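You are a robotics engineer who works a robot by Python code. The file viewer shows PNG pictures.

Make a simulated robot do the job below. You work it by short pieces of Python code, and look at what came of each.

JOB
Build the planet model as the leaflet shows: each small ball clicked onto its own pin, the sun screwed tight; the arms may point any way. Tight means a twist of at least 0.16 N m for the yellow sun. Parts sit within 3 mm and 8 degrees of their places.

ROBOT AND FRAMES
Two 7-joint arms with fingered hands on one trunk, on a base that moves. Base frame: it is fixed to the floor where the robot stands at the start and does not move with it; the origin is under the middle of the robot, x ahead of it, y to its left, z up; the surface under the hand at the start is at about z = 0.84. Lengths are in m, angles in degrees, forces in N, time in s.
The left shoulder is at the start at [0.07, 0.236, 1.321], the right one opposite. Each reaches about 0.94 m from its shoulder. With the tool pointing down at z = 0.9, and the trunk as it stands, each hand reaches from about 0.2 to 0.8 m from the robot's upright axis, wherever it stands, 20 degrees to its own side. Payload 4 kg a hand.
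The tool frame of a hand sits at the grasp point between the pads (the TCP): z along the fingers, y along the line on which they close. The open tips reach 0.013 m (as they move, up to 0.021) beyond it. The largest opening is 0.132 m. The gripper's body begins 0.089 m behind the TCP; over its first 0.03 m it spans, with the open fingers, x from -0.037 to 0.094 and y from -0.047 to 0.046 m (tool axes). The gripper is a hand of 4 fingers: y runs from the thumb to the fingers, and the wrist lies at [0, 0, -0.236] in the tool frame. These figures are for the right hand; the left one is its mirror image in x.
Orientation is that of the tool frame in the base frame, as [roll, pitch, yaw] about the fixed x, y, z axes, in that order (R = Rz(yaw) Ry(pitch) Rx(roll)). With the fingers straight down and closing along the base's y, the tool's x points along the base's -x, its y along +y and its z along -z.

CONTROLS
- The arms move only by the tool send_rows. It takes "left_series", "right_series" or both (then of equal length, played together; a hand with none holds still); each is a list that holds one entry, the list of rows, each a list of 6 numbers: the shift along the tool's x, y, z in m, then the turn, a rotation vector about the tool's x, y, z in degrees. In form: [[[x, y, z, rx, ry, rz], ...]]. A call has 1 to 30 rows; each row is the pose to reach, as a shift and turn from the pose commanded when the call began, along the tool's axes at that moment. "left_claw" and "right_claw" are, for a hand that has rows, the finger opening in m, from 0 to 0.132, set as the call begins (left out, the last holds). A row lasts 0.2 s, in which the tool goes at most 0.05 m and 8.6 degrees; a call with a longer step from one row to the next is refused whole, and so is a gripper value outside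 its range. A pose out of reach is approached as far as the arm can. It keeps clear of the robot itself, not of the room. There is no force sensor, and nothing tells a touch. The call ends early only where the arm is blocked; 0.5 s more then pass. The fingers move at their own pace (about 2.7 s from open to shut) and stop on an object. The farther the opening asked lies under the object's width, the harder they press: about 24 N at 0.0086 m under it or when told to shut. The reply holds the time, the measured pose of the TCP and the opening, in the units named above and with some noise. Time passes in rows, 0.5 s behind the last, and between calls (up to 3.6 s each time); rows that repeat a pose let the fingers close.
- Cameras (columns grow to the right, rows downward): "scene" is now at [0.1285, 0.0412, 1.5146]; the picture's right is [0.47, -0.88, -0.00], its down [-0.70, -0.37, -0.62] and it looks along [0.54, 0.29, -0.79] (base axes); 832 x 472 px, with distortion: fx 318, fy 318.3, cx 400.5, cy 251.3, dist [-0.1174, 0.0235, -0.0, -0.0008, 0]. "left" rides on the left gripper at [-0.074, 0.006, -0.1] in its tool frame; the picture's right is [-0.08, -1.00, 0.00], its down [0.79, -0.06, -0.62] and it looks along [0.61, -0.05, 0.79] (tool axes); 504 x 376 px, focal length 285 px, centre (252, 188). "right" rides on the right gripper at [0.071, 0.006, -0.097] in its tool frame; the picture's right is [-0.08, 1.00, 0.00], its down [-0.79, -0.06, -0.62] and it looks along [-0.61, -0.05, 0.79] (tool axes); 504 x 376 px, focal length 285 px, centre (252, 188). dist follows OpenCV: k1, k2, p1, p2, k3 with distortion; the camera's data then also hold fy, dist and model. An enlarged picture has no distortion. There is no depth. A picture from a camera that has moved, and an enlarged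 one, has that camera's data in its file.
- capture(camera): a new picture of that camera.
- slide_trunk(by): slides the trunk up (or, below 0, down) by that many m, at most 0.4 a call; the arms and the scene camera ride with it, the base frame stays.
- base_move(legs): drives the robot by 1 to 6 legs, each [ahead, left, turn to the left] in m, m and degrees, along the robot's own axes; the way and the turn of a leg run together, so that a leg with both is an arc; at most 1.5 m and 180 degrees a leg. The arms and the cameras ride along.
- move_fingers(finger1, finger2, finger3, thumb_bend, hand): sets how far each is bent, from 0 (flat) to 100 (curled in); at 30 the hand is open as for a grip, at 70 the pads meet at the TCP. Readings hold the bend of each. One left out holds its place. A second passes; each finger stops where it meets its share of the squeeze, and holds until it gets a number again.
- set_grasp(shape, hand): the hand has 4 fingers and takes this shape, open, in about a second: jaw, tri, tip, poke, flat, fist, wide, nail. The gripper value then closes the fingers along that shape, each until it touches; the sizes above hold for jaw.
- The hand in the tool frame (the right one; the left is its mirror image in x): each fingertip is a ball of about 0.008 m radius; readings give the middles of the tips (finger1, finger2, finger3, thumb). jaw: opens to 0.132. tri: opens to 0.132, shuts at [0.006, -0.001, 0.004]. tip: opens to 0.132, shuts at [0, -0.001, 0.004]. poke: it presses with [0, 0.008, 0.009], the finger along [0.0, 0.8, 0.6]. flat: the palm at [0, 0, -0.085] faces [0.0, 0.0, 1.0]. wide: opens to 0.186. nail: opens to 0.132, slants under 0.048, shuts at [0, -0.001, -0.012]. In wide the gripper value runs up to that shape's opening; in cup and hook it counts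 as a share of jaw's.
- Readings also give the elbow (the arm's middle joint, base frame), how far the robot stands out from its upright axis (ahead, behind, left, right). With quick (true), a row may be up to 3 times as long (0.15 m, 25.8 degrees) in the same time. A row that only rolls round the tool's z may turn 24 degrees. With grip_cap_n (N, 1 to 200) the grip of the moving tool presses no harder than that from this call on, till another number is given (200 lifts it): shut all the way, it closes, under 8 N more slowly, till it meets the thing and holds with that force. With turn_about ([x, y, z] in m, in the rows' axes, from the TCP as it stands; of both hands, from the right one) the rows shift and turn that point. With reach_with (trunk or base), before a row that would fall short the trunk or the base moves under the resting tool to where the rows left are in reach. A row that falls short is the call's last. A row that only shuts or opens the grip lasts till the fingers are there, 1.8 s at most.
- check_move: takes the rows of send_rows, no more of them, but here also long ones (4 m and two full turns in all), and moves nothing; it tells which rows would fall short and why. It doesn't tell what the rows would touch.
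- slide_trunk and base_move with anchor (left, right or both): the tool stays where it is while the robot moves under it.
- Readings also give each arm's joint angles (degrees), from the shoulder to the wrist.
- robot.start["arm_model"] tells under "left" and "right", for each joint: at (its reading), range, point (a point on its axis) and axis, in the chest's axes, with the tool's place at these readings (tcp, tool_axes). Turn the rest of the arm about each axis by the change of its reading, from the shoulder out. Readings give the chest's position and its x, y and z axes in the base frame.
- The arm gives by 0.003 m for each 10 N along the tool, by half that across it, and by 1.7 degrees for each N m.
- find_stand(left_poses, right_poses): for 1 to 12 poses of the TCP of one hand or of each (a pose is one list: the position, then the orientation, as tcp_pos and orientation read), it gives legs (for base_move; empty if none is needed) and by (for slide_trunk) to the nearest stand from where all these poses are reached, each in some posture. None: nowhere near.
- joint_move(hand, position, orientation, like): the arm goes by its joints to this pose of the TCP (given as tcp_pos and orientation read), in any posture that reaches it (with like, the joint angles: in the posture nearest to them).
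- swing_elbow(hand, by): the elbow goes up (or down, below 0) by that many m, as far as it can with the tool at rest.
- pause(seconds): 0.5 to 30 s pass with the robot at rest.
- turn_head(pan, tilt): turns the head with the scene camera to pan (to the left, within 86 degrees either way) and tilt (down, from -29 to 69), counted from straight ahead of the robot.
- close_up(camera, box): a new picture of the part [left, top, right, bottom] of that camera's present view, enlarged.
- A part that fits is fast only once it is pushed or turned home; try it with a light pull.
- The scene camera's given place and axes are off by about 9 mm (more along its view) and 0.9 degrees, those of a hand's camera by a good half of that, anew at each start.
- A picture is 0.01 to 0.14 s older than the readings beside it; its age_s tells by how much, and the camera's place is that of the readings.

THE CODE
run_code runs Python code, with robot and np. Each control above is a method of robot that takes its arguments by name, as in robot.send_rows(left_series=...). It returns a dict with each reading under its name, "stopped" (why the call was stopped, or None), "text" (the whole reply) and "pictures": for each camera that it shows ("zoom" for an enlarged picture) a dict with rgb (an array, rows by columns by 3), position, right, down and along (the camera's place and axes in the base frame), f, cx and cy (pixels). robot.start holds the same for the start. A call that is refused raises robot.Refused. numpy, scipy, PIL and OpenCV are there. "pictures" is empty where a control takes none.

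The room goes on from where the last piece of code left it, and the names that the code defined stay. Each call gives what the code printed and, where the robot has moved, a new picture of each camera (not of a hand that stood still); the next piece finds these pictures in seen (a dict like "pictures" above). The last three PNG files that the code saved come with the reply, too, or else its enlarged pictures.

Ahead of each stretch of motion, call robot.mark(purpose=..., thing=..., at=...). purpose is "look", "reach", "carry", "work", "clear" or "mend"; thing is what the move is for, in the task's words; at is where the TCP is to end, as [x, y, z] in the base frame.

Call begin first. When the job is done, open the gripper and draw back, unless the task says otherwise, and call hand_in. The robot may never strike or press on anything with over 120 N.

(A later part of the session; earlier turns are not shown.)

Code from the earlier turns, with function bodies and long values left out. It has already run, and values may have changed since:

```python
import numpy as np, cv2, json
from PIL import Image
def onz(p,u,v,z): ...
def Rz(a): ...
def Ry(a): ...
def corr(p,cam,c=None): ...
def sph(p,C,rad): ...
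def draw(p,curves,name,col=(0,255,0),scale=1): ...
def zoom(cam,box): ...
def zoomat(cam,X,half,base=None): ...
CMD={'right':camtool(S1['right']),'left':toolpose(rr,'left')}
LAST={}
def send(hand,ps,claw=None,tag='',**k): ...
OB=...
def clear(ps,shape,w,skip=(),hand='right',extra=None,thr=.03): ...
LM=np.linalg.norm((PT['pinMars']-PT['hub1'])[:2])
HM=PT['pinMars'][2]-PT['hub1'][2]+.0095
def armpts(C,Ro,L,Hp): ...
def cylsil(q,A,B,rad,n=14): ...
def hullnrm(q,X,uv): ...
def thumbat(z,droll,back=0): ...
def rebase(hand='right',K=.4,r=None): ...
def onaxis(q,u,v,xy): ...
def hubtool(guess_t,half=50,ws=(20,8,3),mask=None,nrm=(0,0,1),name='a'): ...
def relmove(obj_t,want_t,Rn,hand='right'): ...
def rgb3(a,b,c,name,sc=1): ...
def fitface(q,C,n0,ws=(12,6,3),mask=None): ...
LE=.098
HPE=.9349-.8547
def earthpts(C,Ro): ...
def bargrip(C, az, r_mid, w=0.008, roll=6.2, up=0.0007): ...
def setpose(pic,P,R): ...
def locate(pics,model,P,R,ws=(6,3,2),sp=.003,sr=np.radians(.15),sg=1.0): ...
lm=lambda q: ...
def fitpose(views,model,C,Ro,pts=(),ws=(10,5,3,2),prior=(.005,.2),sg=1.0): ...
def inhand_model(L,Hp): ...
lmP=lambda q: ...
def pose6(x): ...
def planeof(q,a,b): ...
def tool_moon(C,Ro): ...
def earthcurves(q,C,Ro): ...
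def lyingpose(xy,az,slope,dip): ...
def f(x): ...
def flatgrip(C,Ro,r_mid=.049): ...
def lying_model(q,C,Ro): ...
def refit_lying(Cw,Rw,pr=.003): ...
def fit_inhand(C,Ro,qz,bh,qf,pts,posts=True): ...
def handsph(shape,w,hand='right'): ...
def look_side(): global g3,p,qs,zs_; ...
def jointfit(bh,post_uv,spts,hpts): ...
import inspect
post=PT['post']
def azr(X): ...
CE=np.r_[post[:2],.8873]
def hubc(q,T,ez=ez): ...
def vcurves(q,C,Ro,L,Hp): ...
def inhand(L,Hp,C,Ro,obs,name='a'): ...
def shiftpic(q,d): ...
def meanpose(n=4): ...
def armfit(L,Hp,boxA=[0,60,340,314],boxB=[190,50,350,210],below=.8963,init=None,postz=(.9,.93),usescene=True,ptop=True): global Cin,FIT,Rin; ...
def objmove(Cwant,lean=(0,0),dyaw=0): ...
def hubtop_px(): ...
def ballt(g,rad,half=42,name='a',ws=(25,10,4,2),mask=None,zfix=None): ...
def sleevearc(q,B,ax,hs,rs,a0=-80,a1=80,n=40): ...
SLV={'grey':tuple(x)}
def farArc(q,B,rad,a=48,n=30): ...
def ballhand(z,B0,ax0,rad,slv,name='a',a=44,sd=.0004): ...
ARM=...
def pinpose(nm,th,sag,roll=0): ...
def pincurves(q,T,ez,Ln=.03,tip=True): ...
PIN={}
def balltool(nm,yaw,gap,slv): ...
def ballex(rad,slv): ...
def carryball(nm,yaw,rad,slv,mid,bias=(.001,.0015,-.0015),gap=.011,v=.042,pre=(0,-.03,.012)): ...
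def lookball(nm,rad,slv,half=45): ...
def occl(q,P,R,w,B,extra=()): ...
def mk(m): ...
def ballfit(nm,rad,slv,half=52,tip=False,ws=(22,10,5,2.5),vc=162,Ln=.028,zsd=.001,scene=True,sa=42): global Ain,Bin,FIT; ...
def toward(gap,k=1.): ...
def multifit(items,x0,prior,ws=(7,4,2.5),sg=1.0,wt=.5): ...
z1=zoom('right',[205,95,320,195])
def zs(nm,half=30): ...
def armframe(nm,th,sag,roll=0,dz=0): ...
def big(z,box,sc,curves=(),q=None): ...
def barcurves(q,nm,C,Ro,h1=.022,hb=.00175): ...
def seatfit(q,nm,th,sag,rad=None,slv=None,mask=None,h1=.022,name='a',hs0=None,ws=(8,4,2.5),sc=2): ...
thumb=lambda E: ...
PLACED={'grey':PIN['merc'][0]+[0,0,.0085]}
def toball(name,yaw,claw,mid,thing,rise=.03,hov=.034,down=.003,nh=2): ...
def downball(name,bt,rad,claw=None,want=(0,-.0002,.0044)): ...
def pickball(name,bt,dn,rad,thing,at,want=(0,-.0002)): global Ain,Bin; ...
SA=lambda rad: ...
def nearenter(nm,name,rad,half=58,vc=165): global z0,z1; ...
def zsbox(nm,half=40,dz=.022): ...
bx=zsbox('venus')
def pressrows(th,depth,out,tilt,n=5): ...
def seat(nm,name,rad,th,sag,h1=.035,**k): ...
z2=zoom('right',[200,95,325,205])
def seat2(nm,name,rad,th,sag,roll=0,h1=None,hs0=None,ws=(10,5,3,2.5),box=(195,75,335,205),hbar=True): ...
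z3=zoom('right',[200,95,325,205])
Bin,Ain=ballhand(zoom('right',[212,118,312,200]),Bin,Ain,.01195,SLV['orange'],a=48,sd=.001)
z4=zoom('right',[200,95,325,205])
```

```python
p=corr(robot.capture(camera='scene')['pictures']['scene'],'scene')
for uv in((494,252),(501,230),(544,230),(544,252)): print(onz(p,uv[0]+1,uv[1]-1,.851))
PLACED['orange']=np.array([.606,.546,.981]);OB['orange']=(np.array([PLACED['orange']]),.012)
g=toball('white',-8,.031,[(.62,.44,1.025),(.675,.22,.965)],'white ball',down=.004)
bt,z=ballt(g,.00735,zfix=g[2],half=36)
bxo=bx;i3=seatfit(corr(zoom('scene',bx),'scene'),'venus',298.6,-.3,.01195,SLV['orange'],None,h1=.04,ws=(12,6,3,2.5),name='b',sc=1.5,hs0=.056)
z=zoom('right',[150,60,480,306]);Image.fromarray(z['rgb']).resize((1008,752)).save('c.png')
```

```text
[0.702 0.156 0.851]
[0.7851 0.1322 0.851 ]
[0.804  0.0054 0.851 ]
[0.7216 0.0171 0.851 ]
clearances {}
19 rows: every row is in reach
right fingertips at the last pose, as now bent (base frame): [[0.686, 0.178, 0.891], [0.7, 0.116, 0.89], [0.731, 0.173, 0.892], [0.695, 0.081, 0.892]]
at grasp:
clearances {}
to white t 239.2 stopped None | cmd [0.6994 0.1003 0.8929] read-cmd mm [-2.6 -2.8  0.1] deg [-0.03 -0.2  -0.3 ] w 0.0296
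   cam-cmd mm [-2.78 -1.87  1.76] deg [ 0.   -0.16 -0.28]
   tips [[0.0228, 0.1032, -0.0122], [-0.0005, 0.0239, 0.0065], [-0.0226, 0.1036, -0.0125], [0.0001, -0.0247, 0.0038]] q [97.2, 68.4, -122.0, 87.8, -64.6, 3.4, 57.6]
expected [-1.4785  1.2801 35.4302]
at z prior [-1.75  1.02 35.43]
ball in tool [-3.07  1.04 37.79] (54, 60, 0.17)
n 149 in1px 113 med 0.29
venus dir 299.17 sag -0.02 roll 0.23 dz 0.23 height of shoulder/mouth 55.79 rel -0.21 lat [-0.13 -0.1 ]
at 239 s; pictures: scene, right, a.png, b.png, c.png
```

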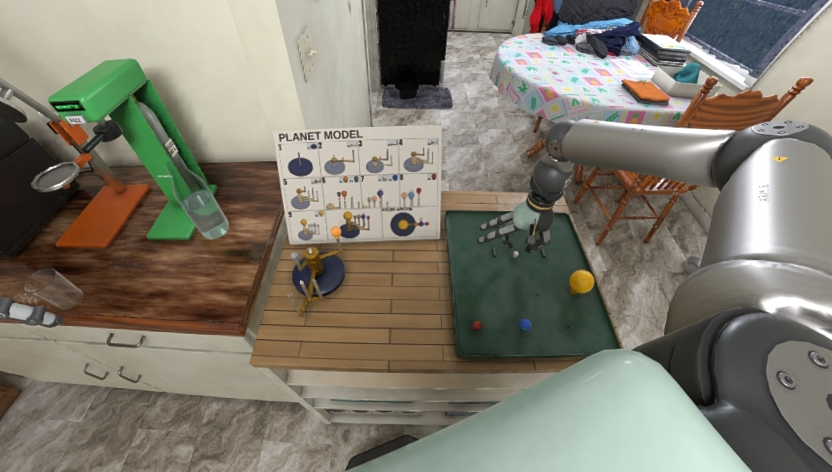

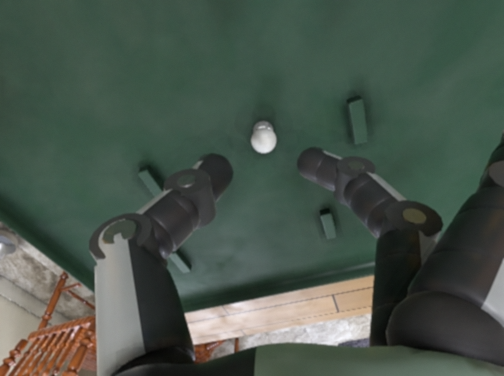

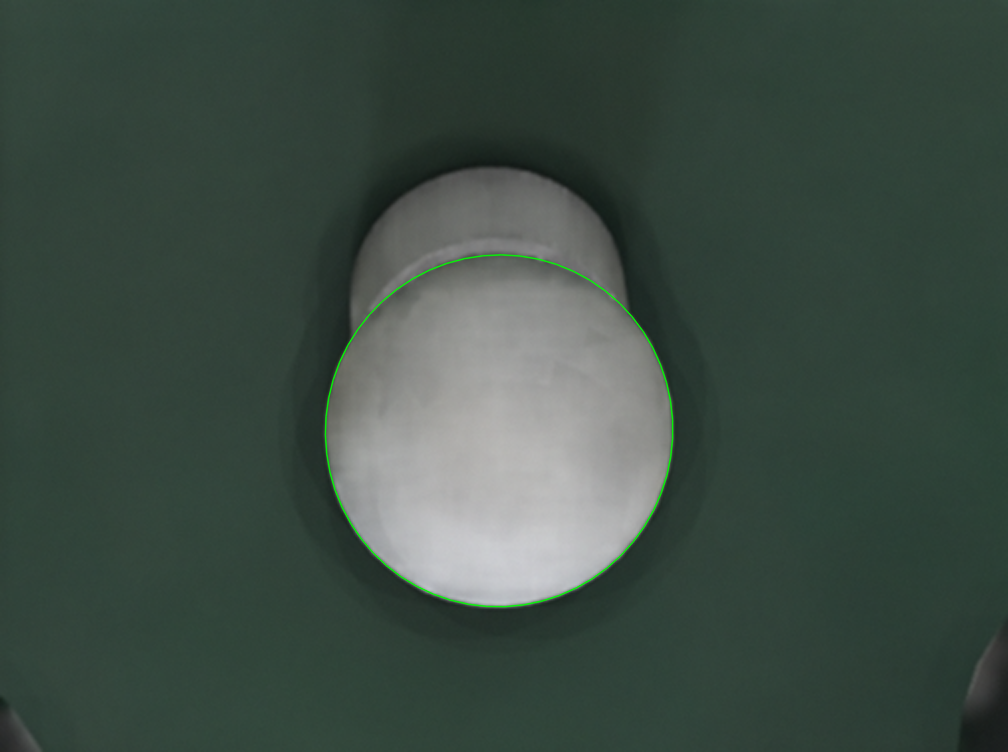

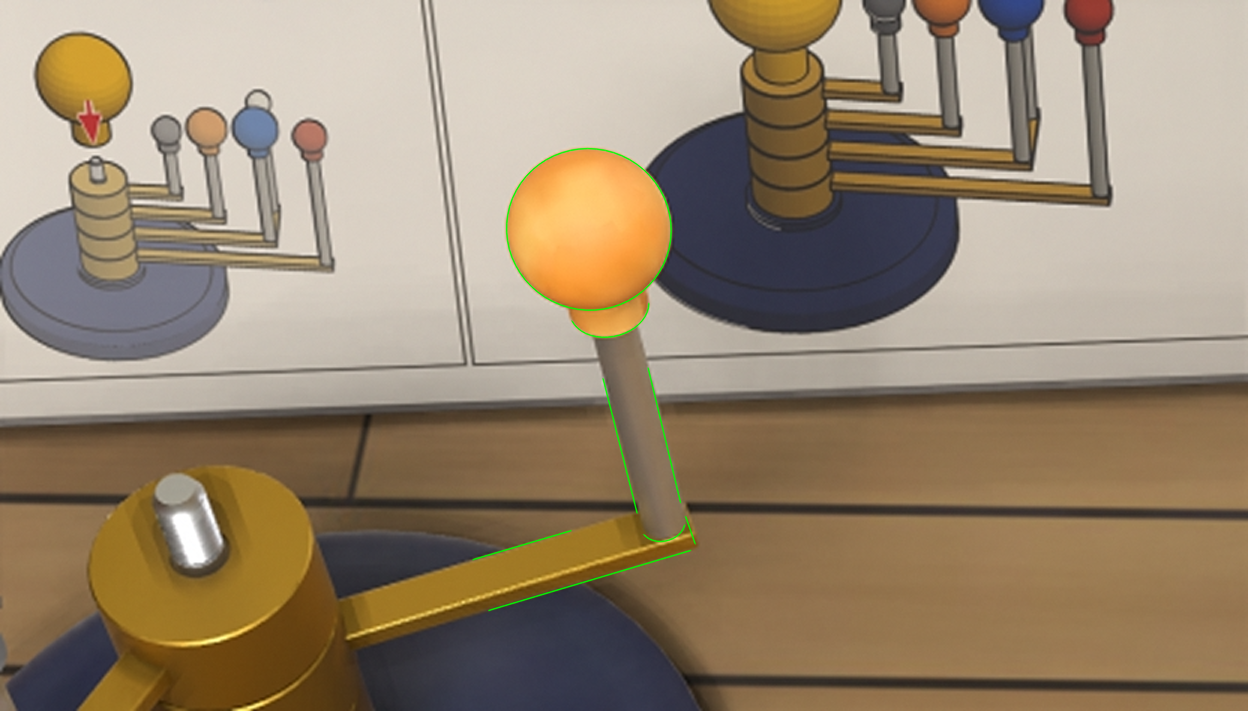

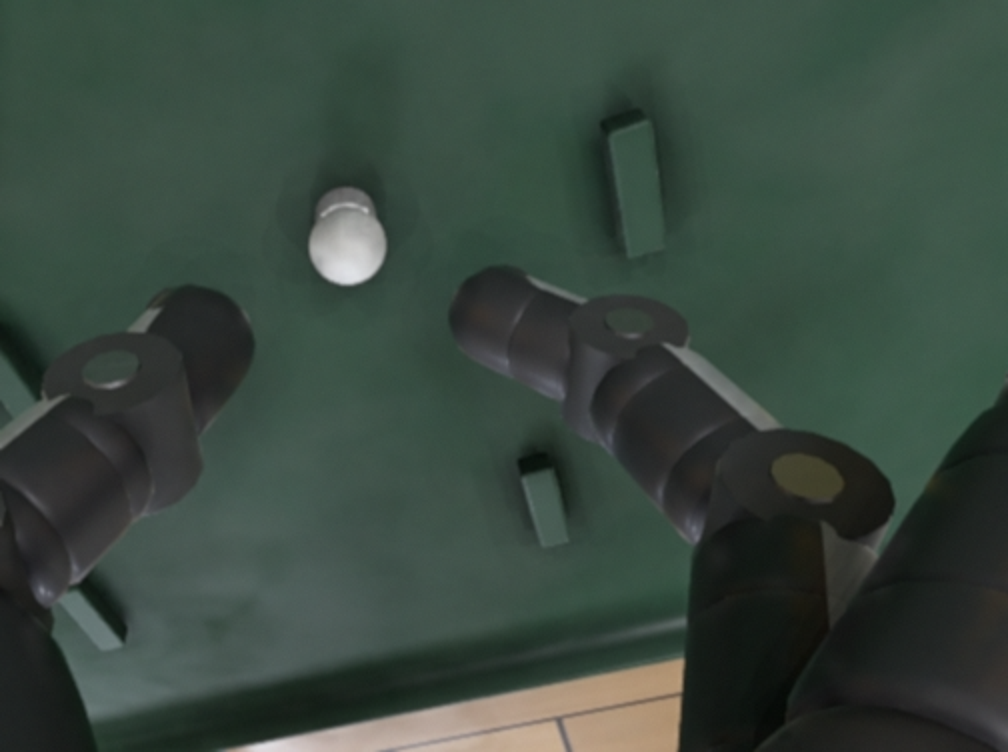

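```python
bt,dn=downball('white',np.array([-.0021,.001,.0362]),.00728,claw=.022)
zq=corr(zoomat('scene',PIN['moon'][0]-[0,0,.015],30),'scene')
for nm in('moon','earth','mars'):
    th=ARM[nm][4];pf=lambda x:pinpose(nm,th+np.degrees(x[0]),1.8+np.degrees(x[1]),np.degrees(x[2]))
    zq=corr(zoomat('scene',pf([0,0,0])[0]-[0,0,.015],30),'scene')
    x=multifit([(lambda x:zq,lambda x,q:pincurves(q,*pf(x),.045),None)],np.zeros(3),lambda x:np.r_[x[0]/.1,x[1]/.02,x[2]/.01],ws=(14,6,3))
    T,ez=pf(x);print(nm,'dir',round(th+np.degrees(x[0]),1),'sag',round(1.8+np.degrees(x[1]),2),'roll',np.degrees(x[2]).round(2),T,'moved',np.round((T-PIN[nm][0])*1e3,1));PIN[nm]=(T,ez)
```

```text
down white t 240.7 stopped None | cmd [0.7017 0.1012 0.8611] read-cmd mm [-2.5 -0.9  3.4] deg [-0.03 -0.2  -0.3 ] w 0.021
   cam-cmd mm [-4.64 -0.92  3.11] deg [-0.13 -0.08 -0.22]
   tips [[0.0228, 0.1032, -0.0122], [0.0012, 0.0178, 0.0052], [-0.0228, 0.1012, -0.0096], [-0.0009, -0.0199, 0.0035]] q [92.7, 66.2, -122.1, 84.8, -60.3, 3.5, 57.3]
[0.6975 0.1003 0.8643]
at z prior [ 0.79 -1.33  4.4 ]
ball in tool [-0.43 -1.35  6.18] (48, 60, 0.17)
sleeve 12.210570032667786 [12.7311] (40, 40, 0.23)
n 64 in1px 58 med 0.24
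moon dir 189.6 sag 1.4 roll 0.06 [0.4808 0.5622 0.9693] moved [0.6 0.1 0.6]
n 66 in1px 59 med 0.19
earth dir 189.6 sag 1.42 roll 0.05 [0.4762 0.5898 0.9653] moved [0.5 0.  0.6]
n 63 in1px 59 med 0.25
mars dir 180.4 sag 1.44 roll -0.33 [0.4428 0.6048 0.9655] moved [1.1 0.4 1.5]
at 241 s; pictures: scene, right, a.png
```

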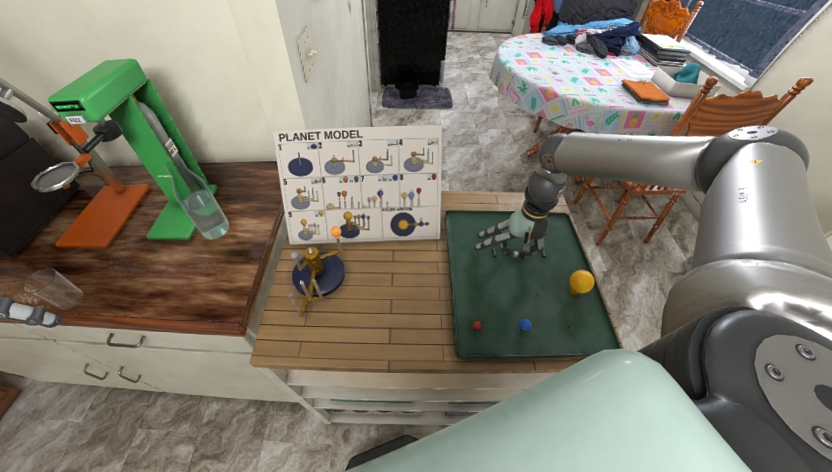

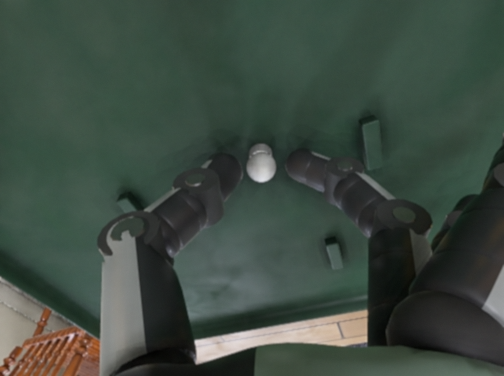

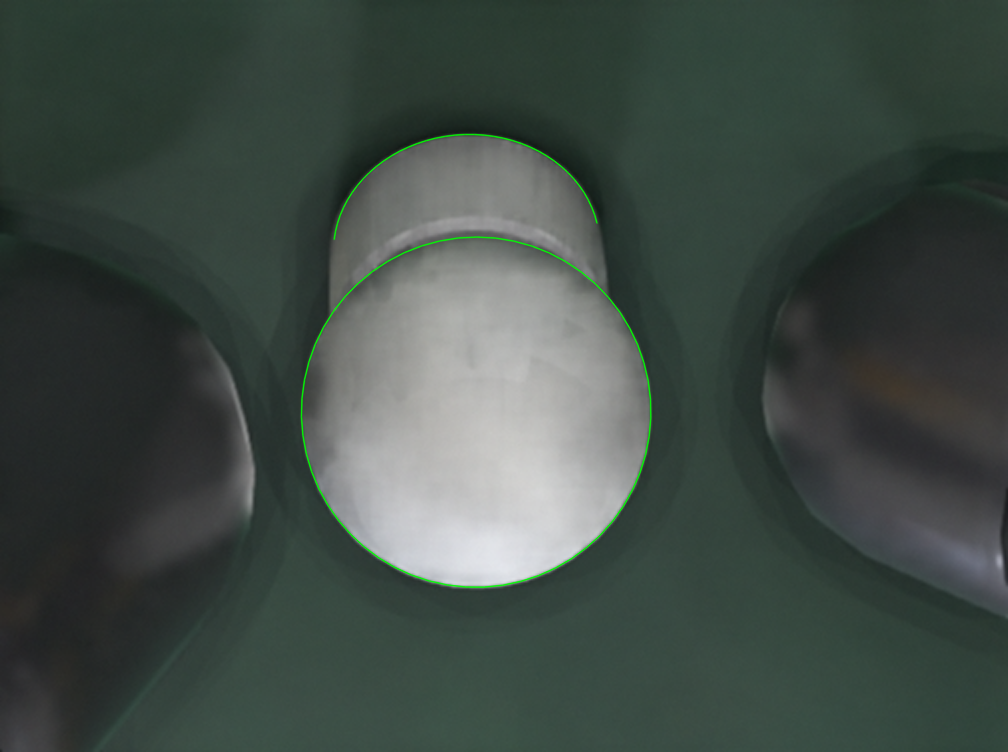

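```python
Pc,Rc=CMD['right'];bt=np.array([.0001,-.00135,.0054]);SLV['white']=(.0126,.00597)
src=inspect.getsource(pickball).replace("d=np.r_[bt[:2]-want,0]","d=np.r_[bt[:2]-want,dz]").replace("want=(0,-.0002)","want=(0,-.0002),dz=0");exec(src)
ok=pickball('white',bt,dn,.00724,'white ball onto the side pin of the Earth arm',[0.481,0.562,0.985],dz=.001);print(ok)
OB['earth']=earthpts(CE,Rz(189.6)@Ry(1.5));OB['mars']=armpts(np.r_[post[:2],.8693],Rz(180.4)@Ry(1.5),LM,HM)
for yaw in(-8,-3,2):
    P_,R_=balltool('moon',yaw,-.008,SLV['white']);print(yaw);clear([(P_,R_)],'tip',.022,skip=('white',),thr=.03)
    f3=P_+R_@np.array([-.023,.077,.004]);print('finger3 to grey',np.linalg.norm(f3-PLACED['grey'])-.0165)
if ok:
    HELD=('white',);ps=carryball('moon',0,.00724,SLV['white'],[(.67,.15,.93),(.52,.40,1.015)],bias=(.0012,.0005,-.0015),pre=(-.004,-.03,.014))
    if ps:
        r=send('right',ps,tag='hover white');ballfit('moon',.00724,SLV['white'],half=52,vc=162)
```

```text
pinch white t 241.8 stopped None | cmd [0.7014 0.1    0.8601] read-cmd mm [-1.4 -1.3  2.3] deg [-0.03 -0.2  -0.3 ] w 0.0109
   cam-cmd mm [-1.9  -0.76  3.3 ] deg [-0.13 -0.08 -0.28]
   tips [[0.0232, 0.0957, -0.0073], [0.0001, 0.0105, 0.0047], [-0.0224, 0.093, -0.0037], [0.0, -0.0136, 0.0027]] q [92.5, 66.2, -122.1, 84.6, -60.1, 3.5, 57.2]
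lift white t 243.3 stopped None | cmd [0.7014 0.1    0.8751] read-cmd mm [-1.6 -0.8  1.9] deg [-0.03 -0.2  -0.3 ] w 0.0098
   cam-cmd mm [-3.6  -1.04  1.36] deg [-0.04 -0.14 -0.31]
   tips [[0.0227, 0.0772, 0.0027], [-0.0004, 0.0117, 0.0042], [-0.0229, 0.0781, 0.003], [0.0, -0.0136, 0.0027]] q [94.2, 67.3, -121.4, 86.0, -62.4, 3.3, 57.1]
n 70 in1px 69 med 0.03
ball [ 0.01 -0.06  4.36] axis tilt deg [ 1.   -3.04] mouth [ 0.23 -0.73 16.94]
True
-8
clearances {'grey': (0.0288, 0.0, (-0.023, 0.103, -0.011)), 'earth': (0.0046, 0.0, (0.0, 0.019, 0.005))}
finger3 to grey 0.00601054703076568
-3
clearances {'earth': (0.0038, 0.0, (0.0, 0.019, 0.005))}
finger3 to grey 0.012659406094944897
2
clearances {'earth': (0.0033, 0.0, (0.0, 0.019, 0.005))}
finger3 to grey 0.01932033887905961
clearances {'earth': (0.0092, 16.0, (0.0, -0.0, 0.011))}
17 rows: every row is in reach
right fingertips at the last pose, as now bent (base frame): [[0.457, 0.638, 0.999], [0.481, 0.573, 0.994], [0.503, 0.639, 1.001], [0.48, 0.547, 0.994]]
hover white t 247.8 stopped None | cmd [0.4813 0.5625 0.9958] read-cmd mm [-1.1 -2.6  2.8] deg [ 0.29 -0.02  0.01] w 0.0098
   cam-cmd mm [-1.   -2.24  1.71] deg [ 0.09 -0.    0.11]
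   tips [[0.0235, 0.0785, 0.0033], [-0.0004, 0.0117, 0.0042], [-0.0229, 0.0781, 0.003], [0.0, -0.0136, 0.0027]] q [103.8, 9.9, -110.5, 94.5, -68.7, 8.4, 114.2]
n 240 in1px 217 med 0.26
meas-cmd [-1.02 -2.3   1.93] tool-meas [-0.22  0.88  0.25] Bin [0.08 0.1  3.86] pin d [ 0.01 -0.03 -0.09]
GAP 12.27 LAT [ 0.02 -0.83] axis err deg [-0.55  0.37]
at 248 s; pictures: scene, right, a.png, b.png, c.png
```

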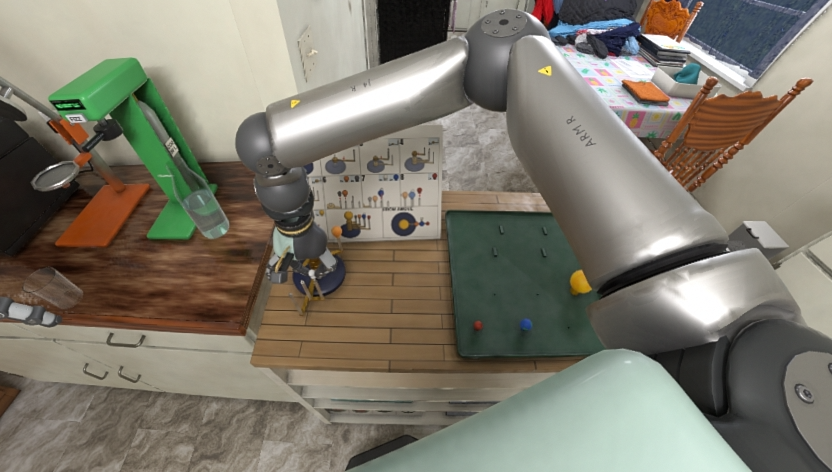

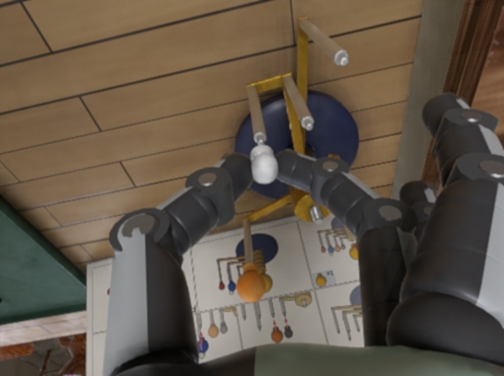

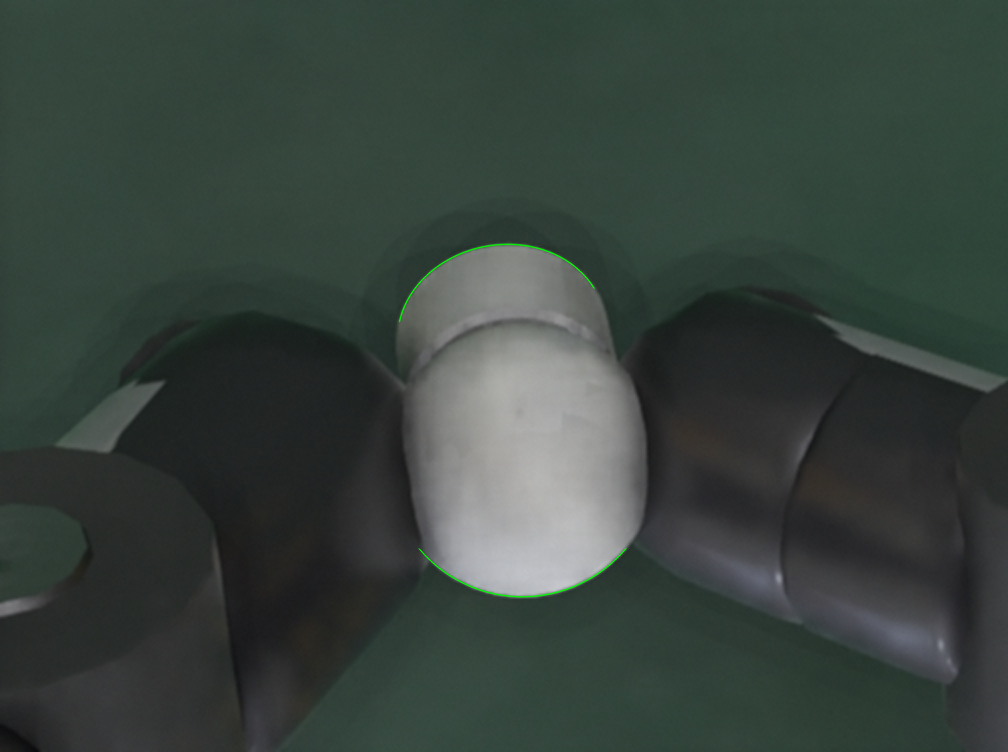

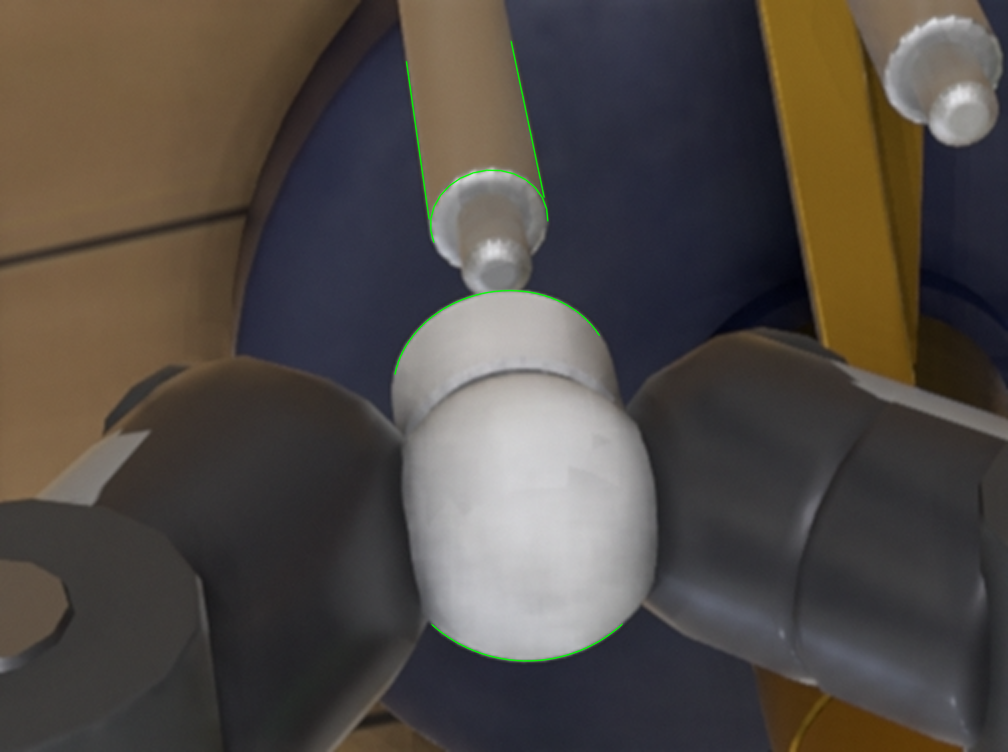

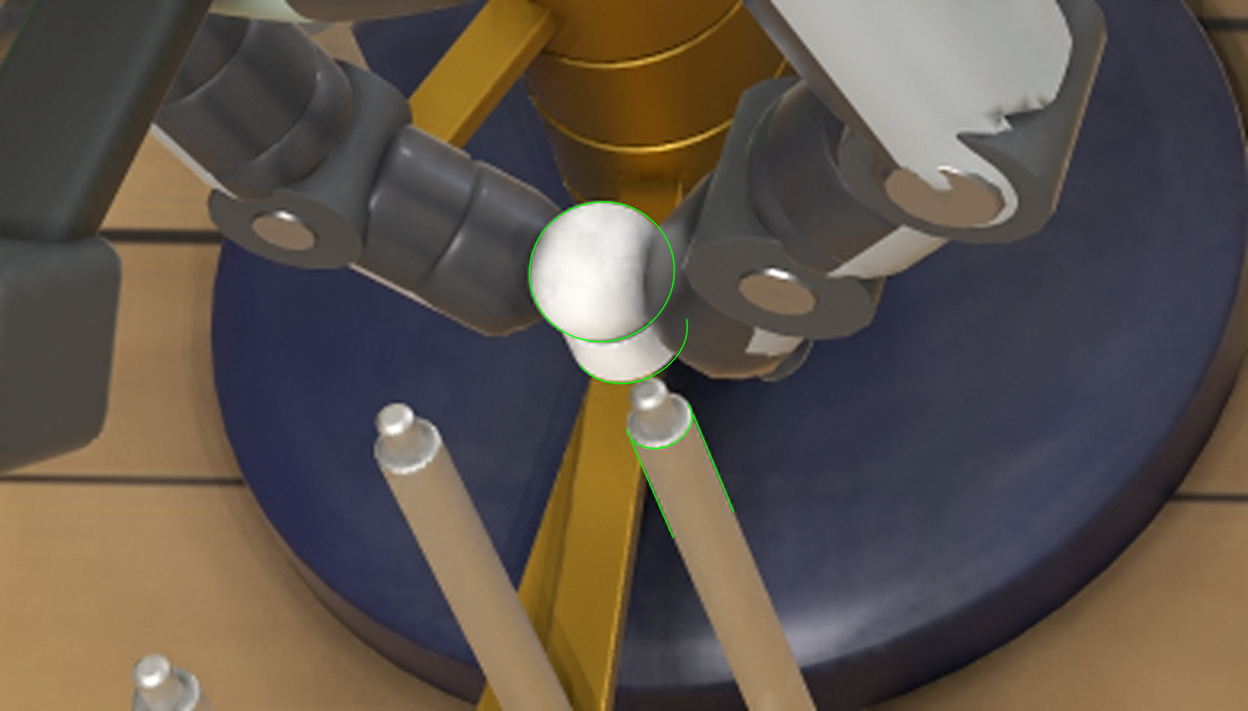

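```python
bx=zsbox('moon',half=48,dz=.035);sb=zoom('scene',bx);i0=seatfit(corr(sb,'scene'),'moon',189.6,1.4,h1=.065,name='d')
ok=nearenter('moon','white',.00724,half=52,vc=162);se=zoom('scene',bx)
```

```text
n 65 in1px 57 med 0.23
moon dir 189.61 sag 1.99 roll -0.19 dz -0.1 height of shoulder/mouth 80.94 rel 2.24 lat [0. 0.]
near white t 248.7 stopped None | cmd [0.4815 0.5632 0.9855] read-cmd mm [-0.4 -1.3  2.9] deg [ 0.29 -0.02  0.01] w 0.0098
   cam-cmd mm [-2.01 -2.24  2.32] deg [0.09 0.04 0.17]
   tips [[0.0235, 0.0785, 0.0033], [-0.0004, 0.0117, 0.0042], [-0.0229, 0.0781, 0.003], [0.0, -0.0136, 0.0027]] q [102.7, 9.6, -111.0, 94.1, -68.1, 7.5, 114.1]
n 212 in1px 193 med 0.25
meas-cmd [-1.69 -2.05  2.43] tool-meas [-0.26  0.18 -0.12] Bin [0.24 0.1  3.65] pin d [ 0.03 -0.07 -0.01]
GAP 2.28 LAT [-0.83 -0.58] axis err deg [-0.86  0.39]
enter white t 249.9 stopped None | cmd [0.4824 0.5637 0.9792] read-cmd mm [-0.4 -2.   3.1] deg [ 0.29 -0.02  0.01] w 0.0098
   cam-cmd mm [-1.53 -2.19  3.4 ] deg [0.15 0.02 0.15]
   tips [[0.0235, 0.0785, 0.0033], [-0.0004, 0.0117, 0.0042], [-0.0229, 0.0781, 0.003], [0.0, -0.0136, 0.0027]] q [102.1, 9.3, -111.3, 93.3, -67.7, 7.1, 113.6]
n 208 in1px 190 med 0.25
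meas-cmd [-1.3  -2.14  3.33] tool-meas [-0.85  0.52  0.29] Bin [0.46 0.11 3.35] pin d [-0.96 -0.17 -0.28]
GAP -2.14 LAT [0.43 0.31] axis err deg [-0.83  0.44]
at 250 s; pictures: scene, right, a.png, b.png, c.png
```

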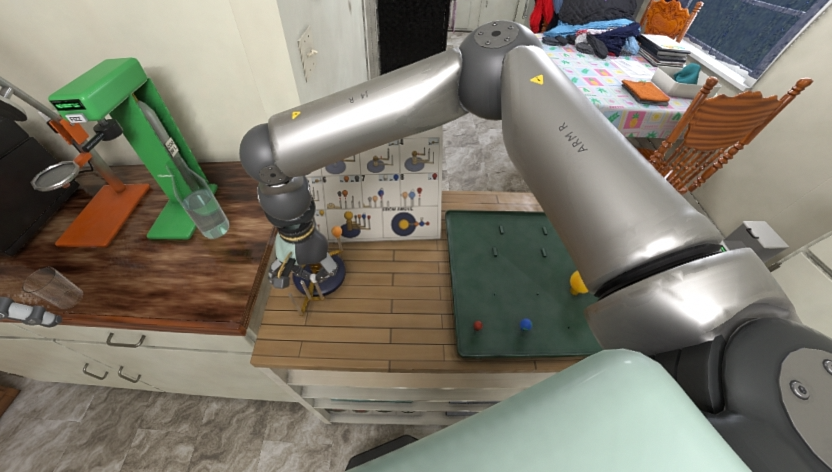

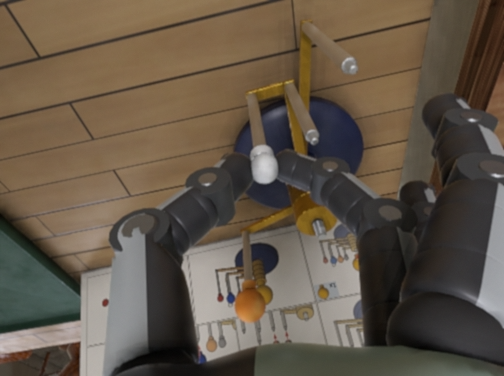

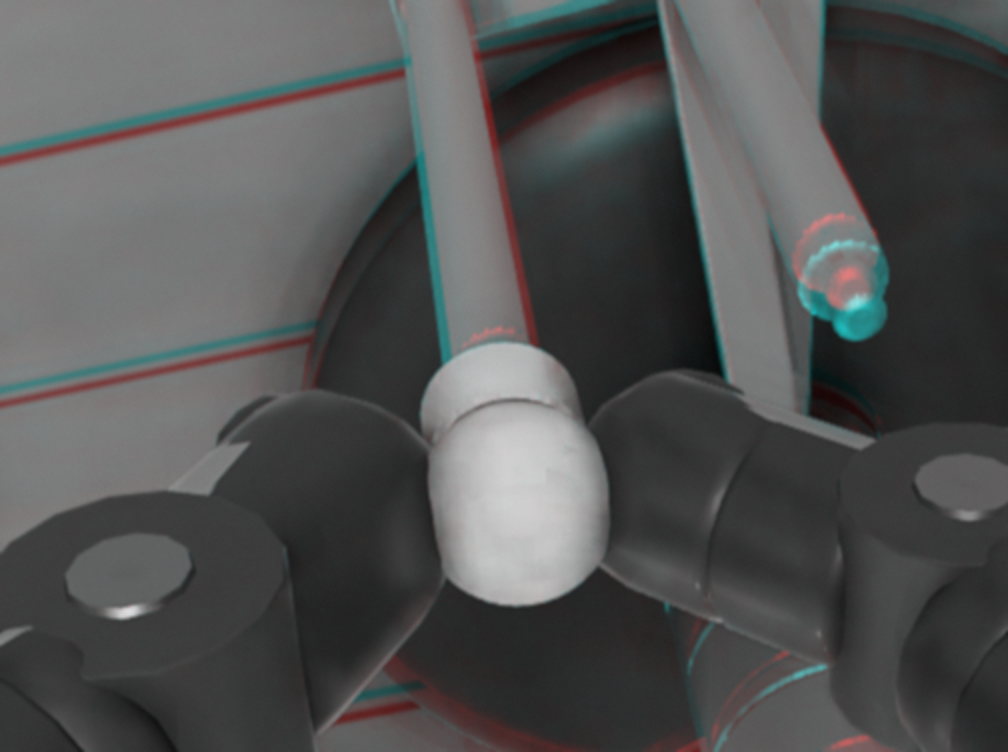

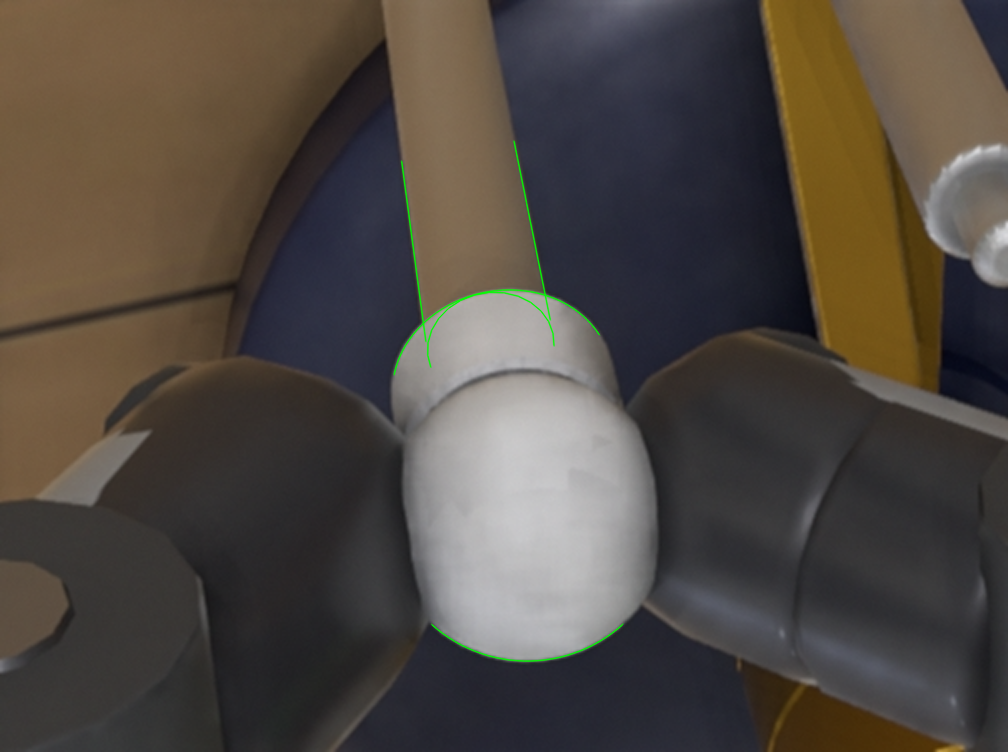

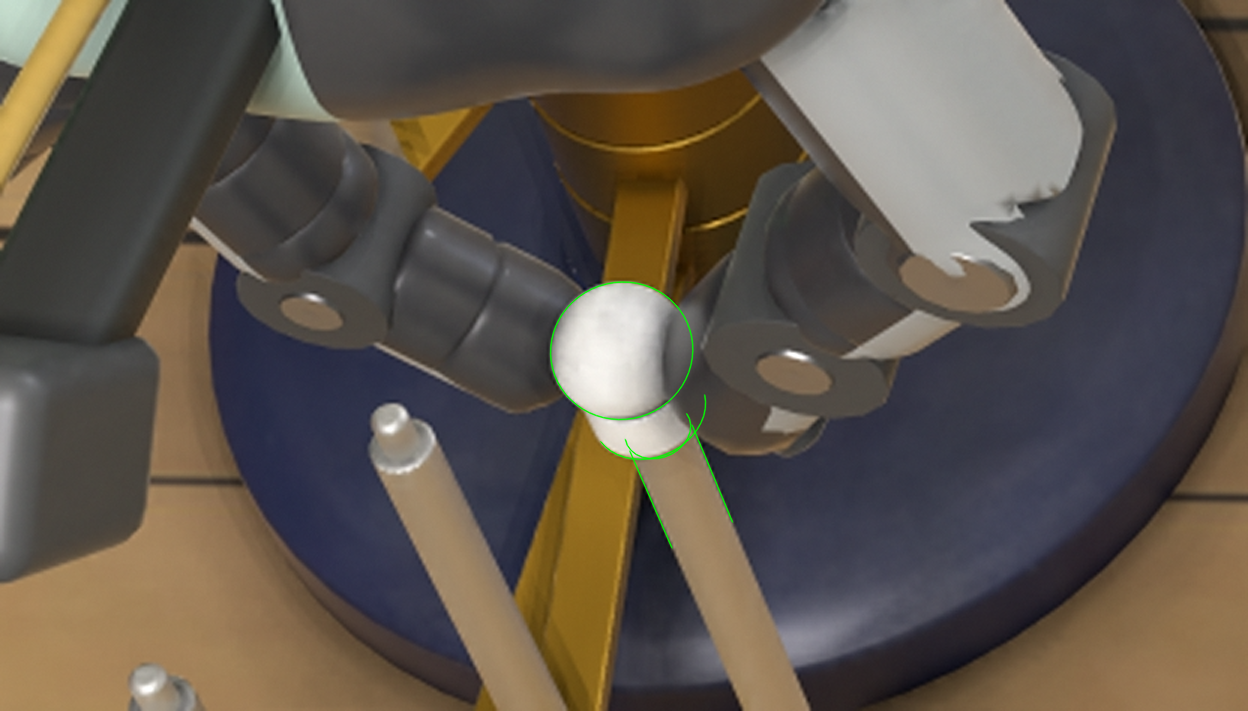

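```python
def moonfit(z,ball,m=None,name='c',th=189.6,sag=1.9,h0=None):
    q=corr(z,'scene');slv=SLV['white'];hs=HPE+.004-.0055+(0 if h0 is None else h0)
    def ob(x):
        C,Ro=armframe('earth',th+np.degrees(x[0]),sag+np.degrees(x[1]),np.degrees(x[2]),x[3]);return C+Ro@np.array([LE,0,0]),C+Ro@np.array([LE,.028,0]),Ro[:,2],Ro
    def cv(x,q_):
        E,M,ez,Ro=ob(x);cs=cylsil(q_,E+ez*.015,E+ez*(HPE-.008),.0035,20)+cylsil(q_,M+ez*.015,M+ez*(HPE-.016),.0035,20)+[sleevearc(q_,E,ez,HPE-.0055,.0035,-100,100,24),sleevearc(q_,E,ez,HPE-.0006,.0019,90,270,12)]
        if ball: cs+=[sph(q_,M+ez*(hs+x[4]+slv[0])+Ro@np.r_[x[5:7],0],.00724),sleevearc(q_,M,ez,hs+x[4],slv[1],-80,80,20)]
        else: cs+=[sleevearc(q_,M,ez,hs+x[4],.0035,-100,100,24)]
        return cs
    x=multifit([(lambda x:q,cv,m)],np.zeros(7),lambda x:np.r_[x[0]/.1,x[1]/.02,x[2]/.01,x[3]/.001,x[4]/.005,x[5:7]/.0002],ws=(9,5,3,2.5))
    print('dir',round(th+np.degrees(x[0]),2),'sag',round(sag+np.degrees(x[1]),2),'roll',np.degrees(x[2]).round(2),'dz',round(x[3]*1e3,2),'height rel',round((hs+x[4]-(HPE+.004-.0055))*1e3,2));draw(q,cv(x,q),name,scale=1.6)
def handmask(z):
    Pm,Rm,sd=meanpose();return mk(occl(corr(z,'scene'),Pm,Rm,LAST['r']['right_gripper_width'],Pm+Rm@Bin))
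moonfit(sb,False);moonfit(se,True,handmask(se),h0=.003)
r=send('right',pressrows(200,.0065,.0005,.4,n=4),tag='press white')
z2=zoom('right',[200,95,325,205]);rgb3(z1,z2,z2,'a',2)
sp=zoom('scene',bx);moonfit(sp,True,handmask(sp),h0=.001,sag=2.3);rgb3(se,sp,sp,'b',1.6);print(meanpose()[0]-CMD['right'][0])
```

```text
n 137 in1px 128 med 0.01
dir 189.58 sag 1.49 roll 0.03 dz 0.15 height rel -0.09
n 162 in1px 152 med 0.22
dir 189.33 sag 1.55 roll 0.02 dz 0.17 height rel 2.38
press white t 251.2 stopped None | cmd [0.4819 0.5635 0.9727] read-cmd mm [-1.2 -0.4  4.4] deg [ 0.26 -0.14  0.01] w 0.0107
   cam-cmd mm [-2.92 -1.62  4.46] deg [0.17 0.05 0.16]
   tips [[0.0235, 0.0785, 0.0033], [0.0001, 0.011, 0.0054], [-0.0225, 0.0779, 0.0041], [0.0, -0.0136, 0.0027]] q [101.6, 9.0, -111.5, 93.4, -67.6, 6.2, 113.9]
n 165 in1px 160 med 0.25
dir 188.93 sag 2.38 roll -0.15 dz 0.07 height rel 0.35
[-0.0026 -0.0014  0.0044]
at 251 s; pictures: scene, right, a.png, c.png, b.png
```

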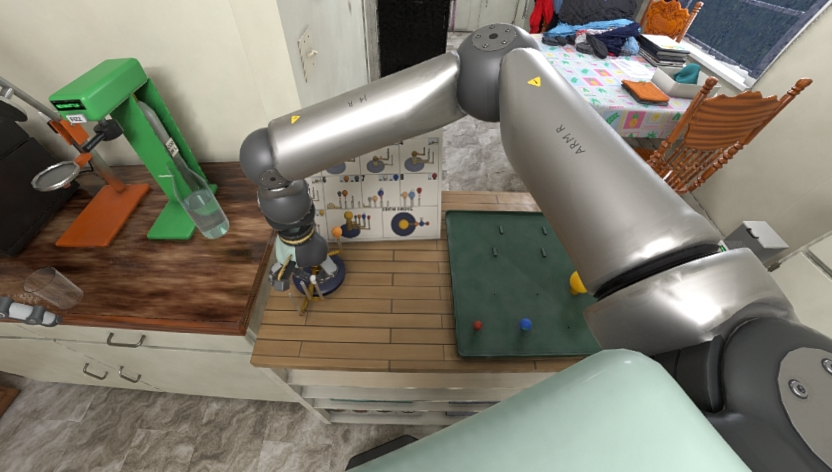

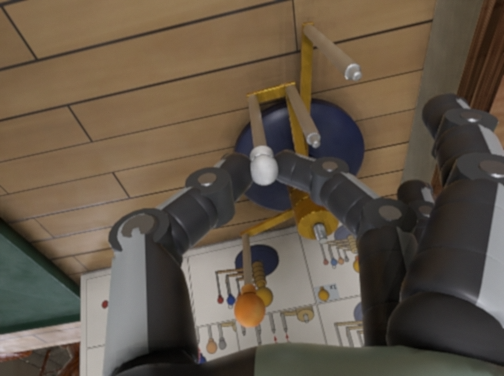

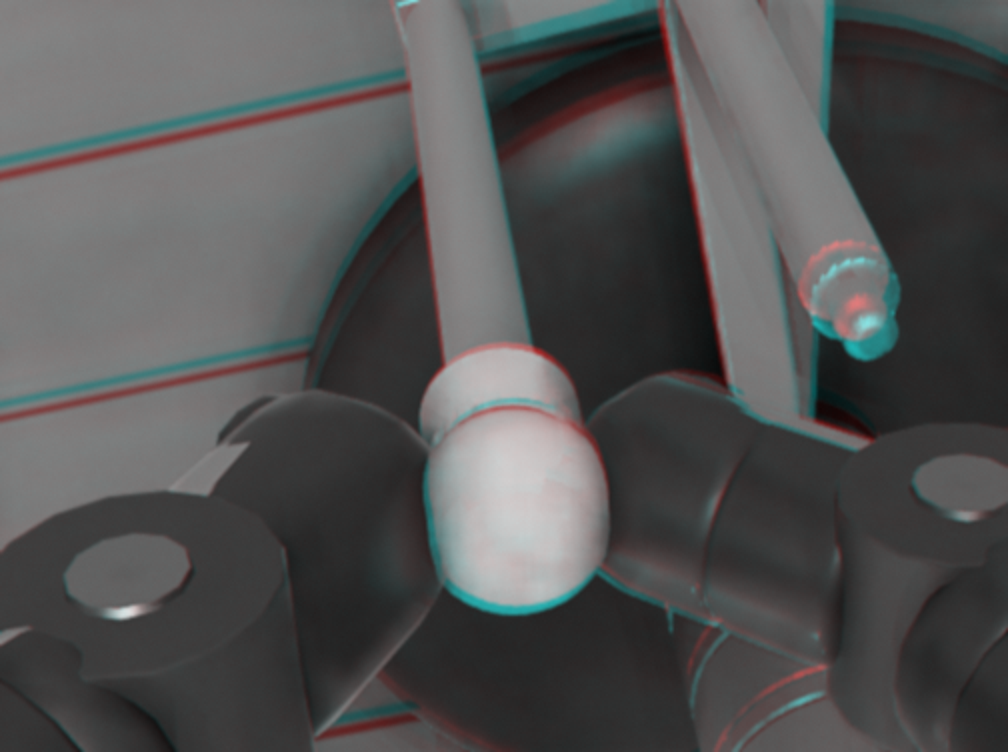

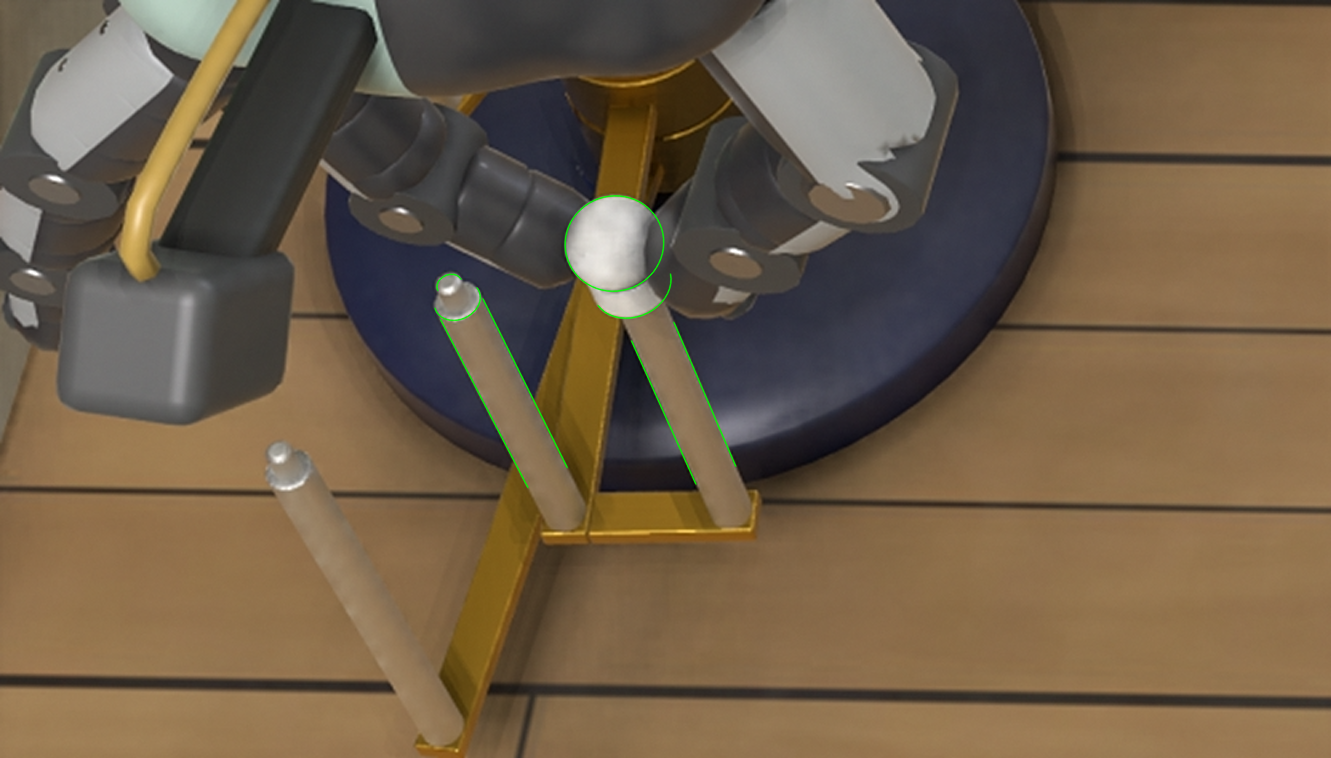

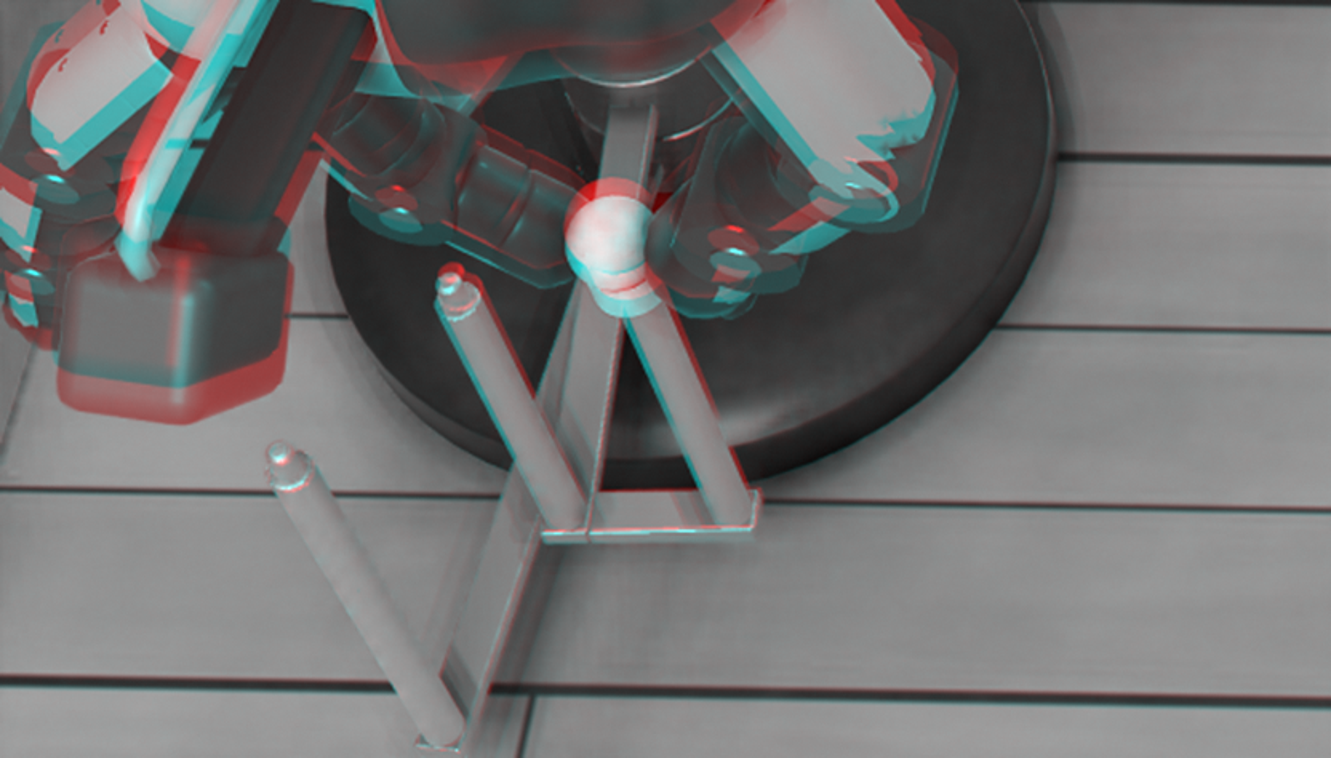

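```python
r=send('right',pressrows(200,.0025,0,0,n=2),tag='press white 2')
sp2=zoom('scene',bx);moonfit(sp2,True,handmask(sp2),h0=.0004,sag=2.4,th=189);rgb3(sp,sp2,sp2,'b',1.6);print(meanpose()[0]-CMD['right'][0])
z3=zoom('right',[200,95,325,205]);rgb3(z2,z3,z3,'a',2)
```

```text
press white 2 t 251.9 stopped None | cmd [0.482  0.5635 0.9702] read-cmd mm [-1.8  0.   6.7] deg [ 0.26 -0.04  0.11] w 0.0105
   cam-cmd mm [-2.48 -0.67  5.34] deg [ 0.12 -0.01  0.19]
   tips [[0.0235, 0.0785, 0.0033], [0.0001, 0.011, 0.0054], [-0.0225, 0.0779, 0.0041], [0.0, -0.0136, 0.0027]] q [101.5, 9.0, -111.6, 93.2, -67.5, 6.2, 113.7]
n 165 in1px 150 med 0.23
dir 188.8 sag 2.49 roll -0.18 dz 0.02 height rel 0.41
[-0.0023 -0.0005  0.0056]
at 252 s; pictures: scene, c.png, b.png, a.png
```

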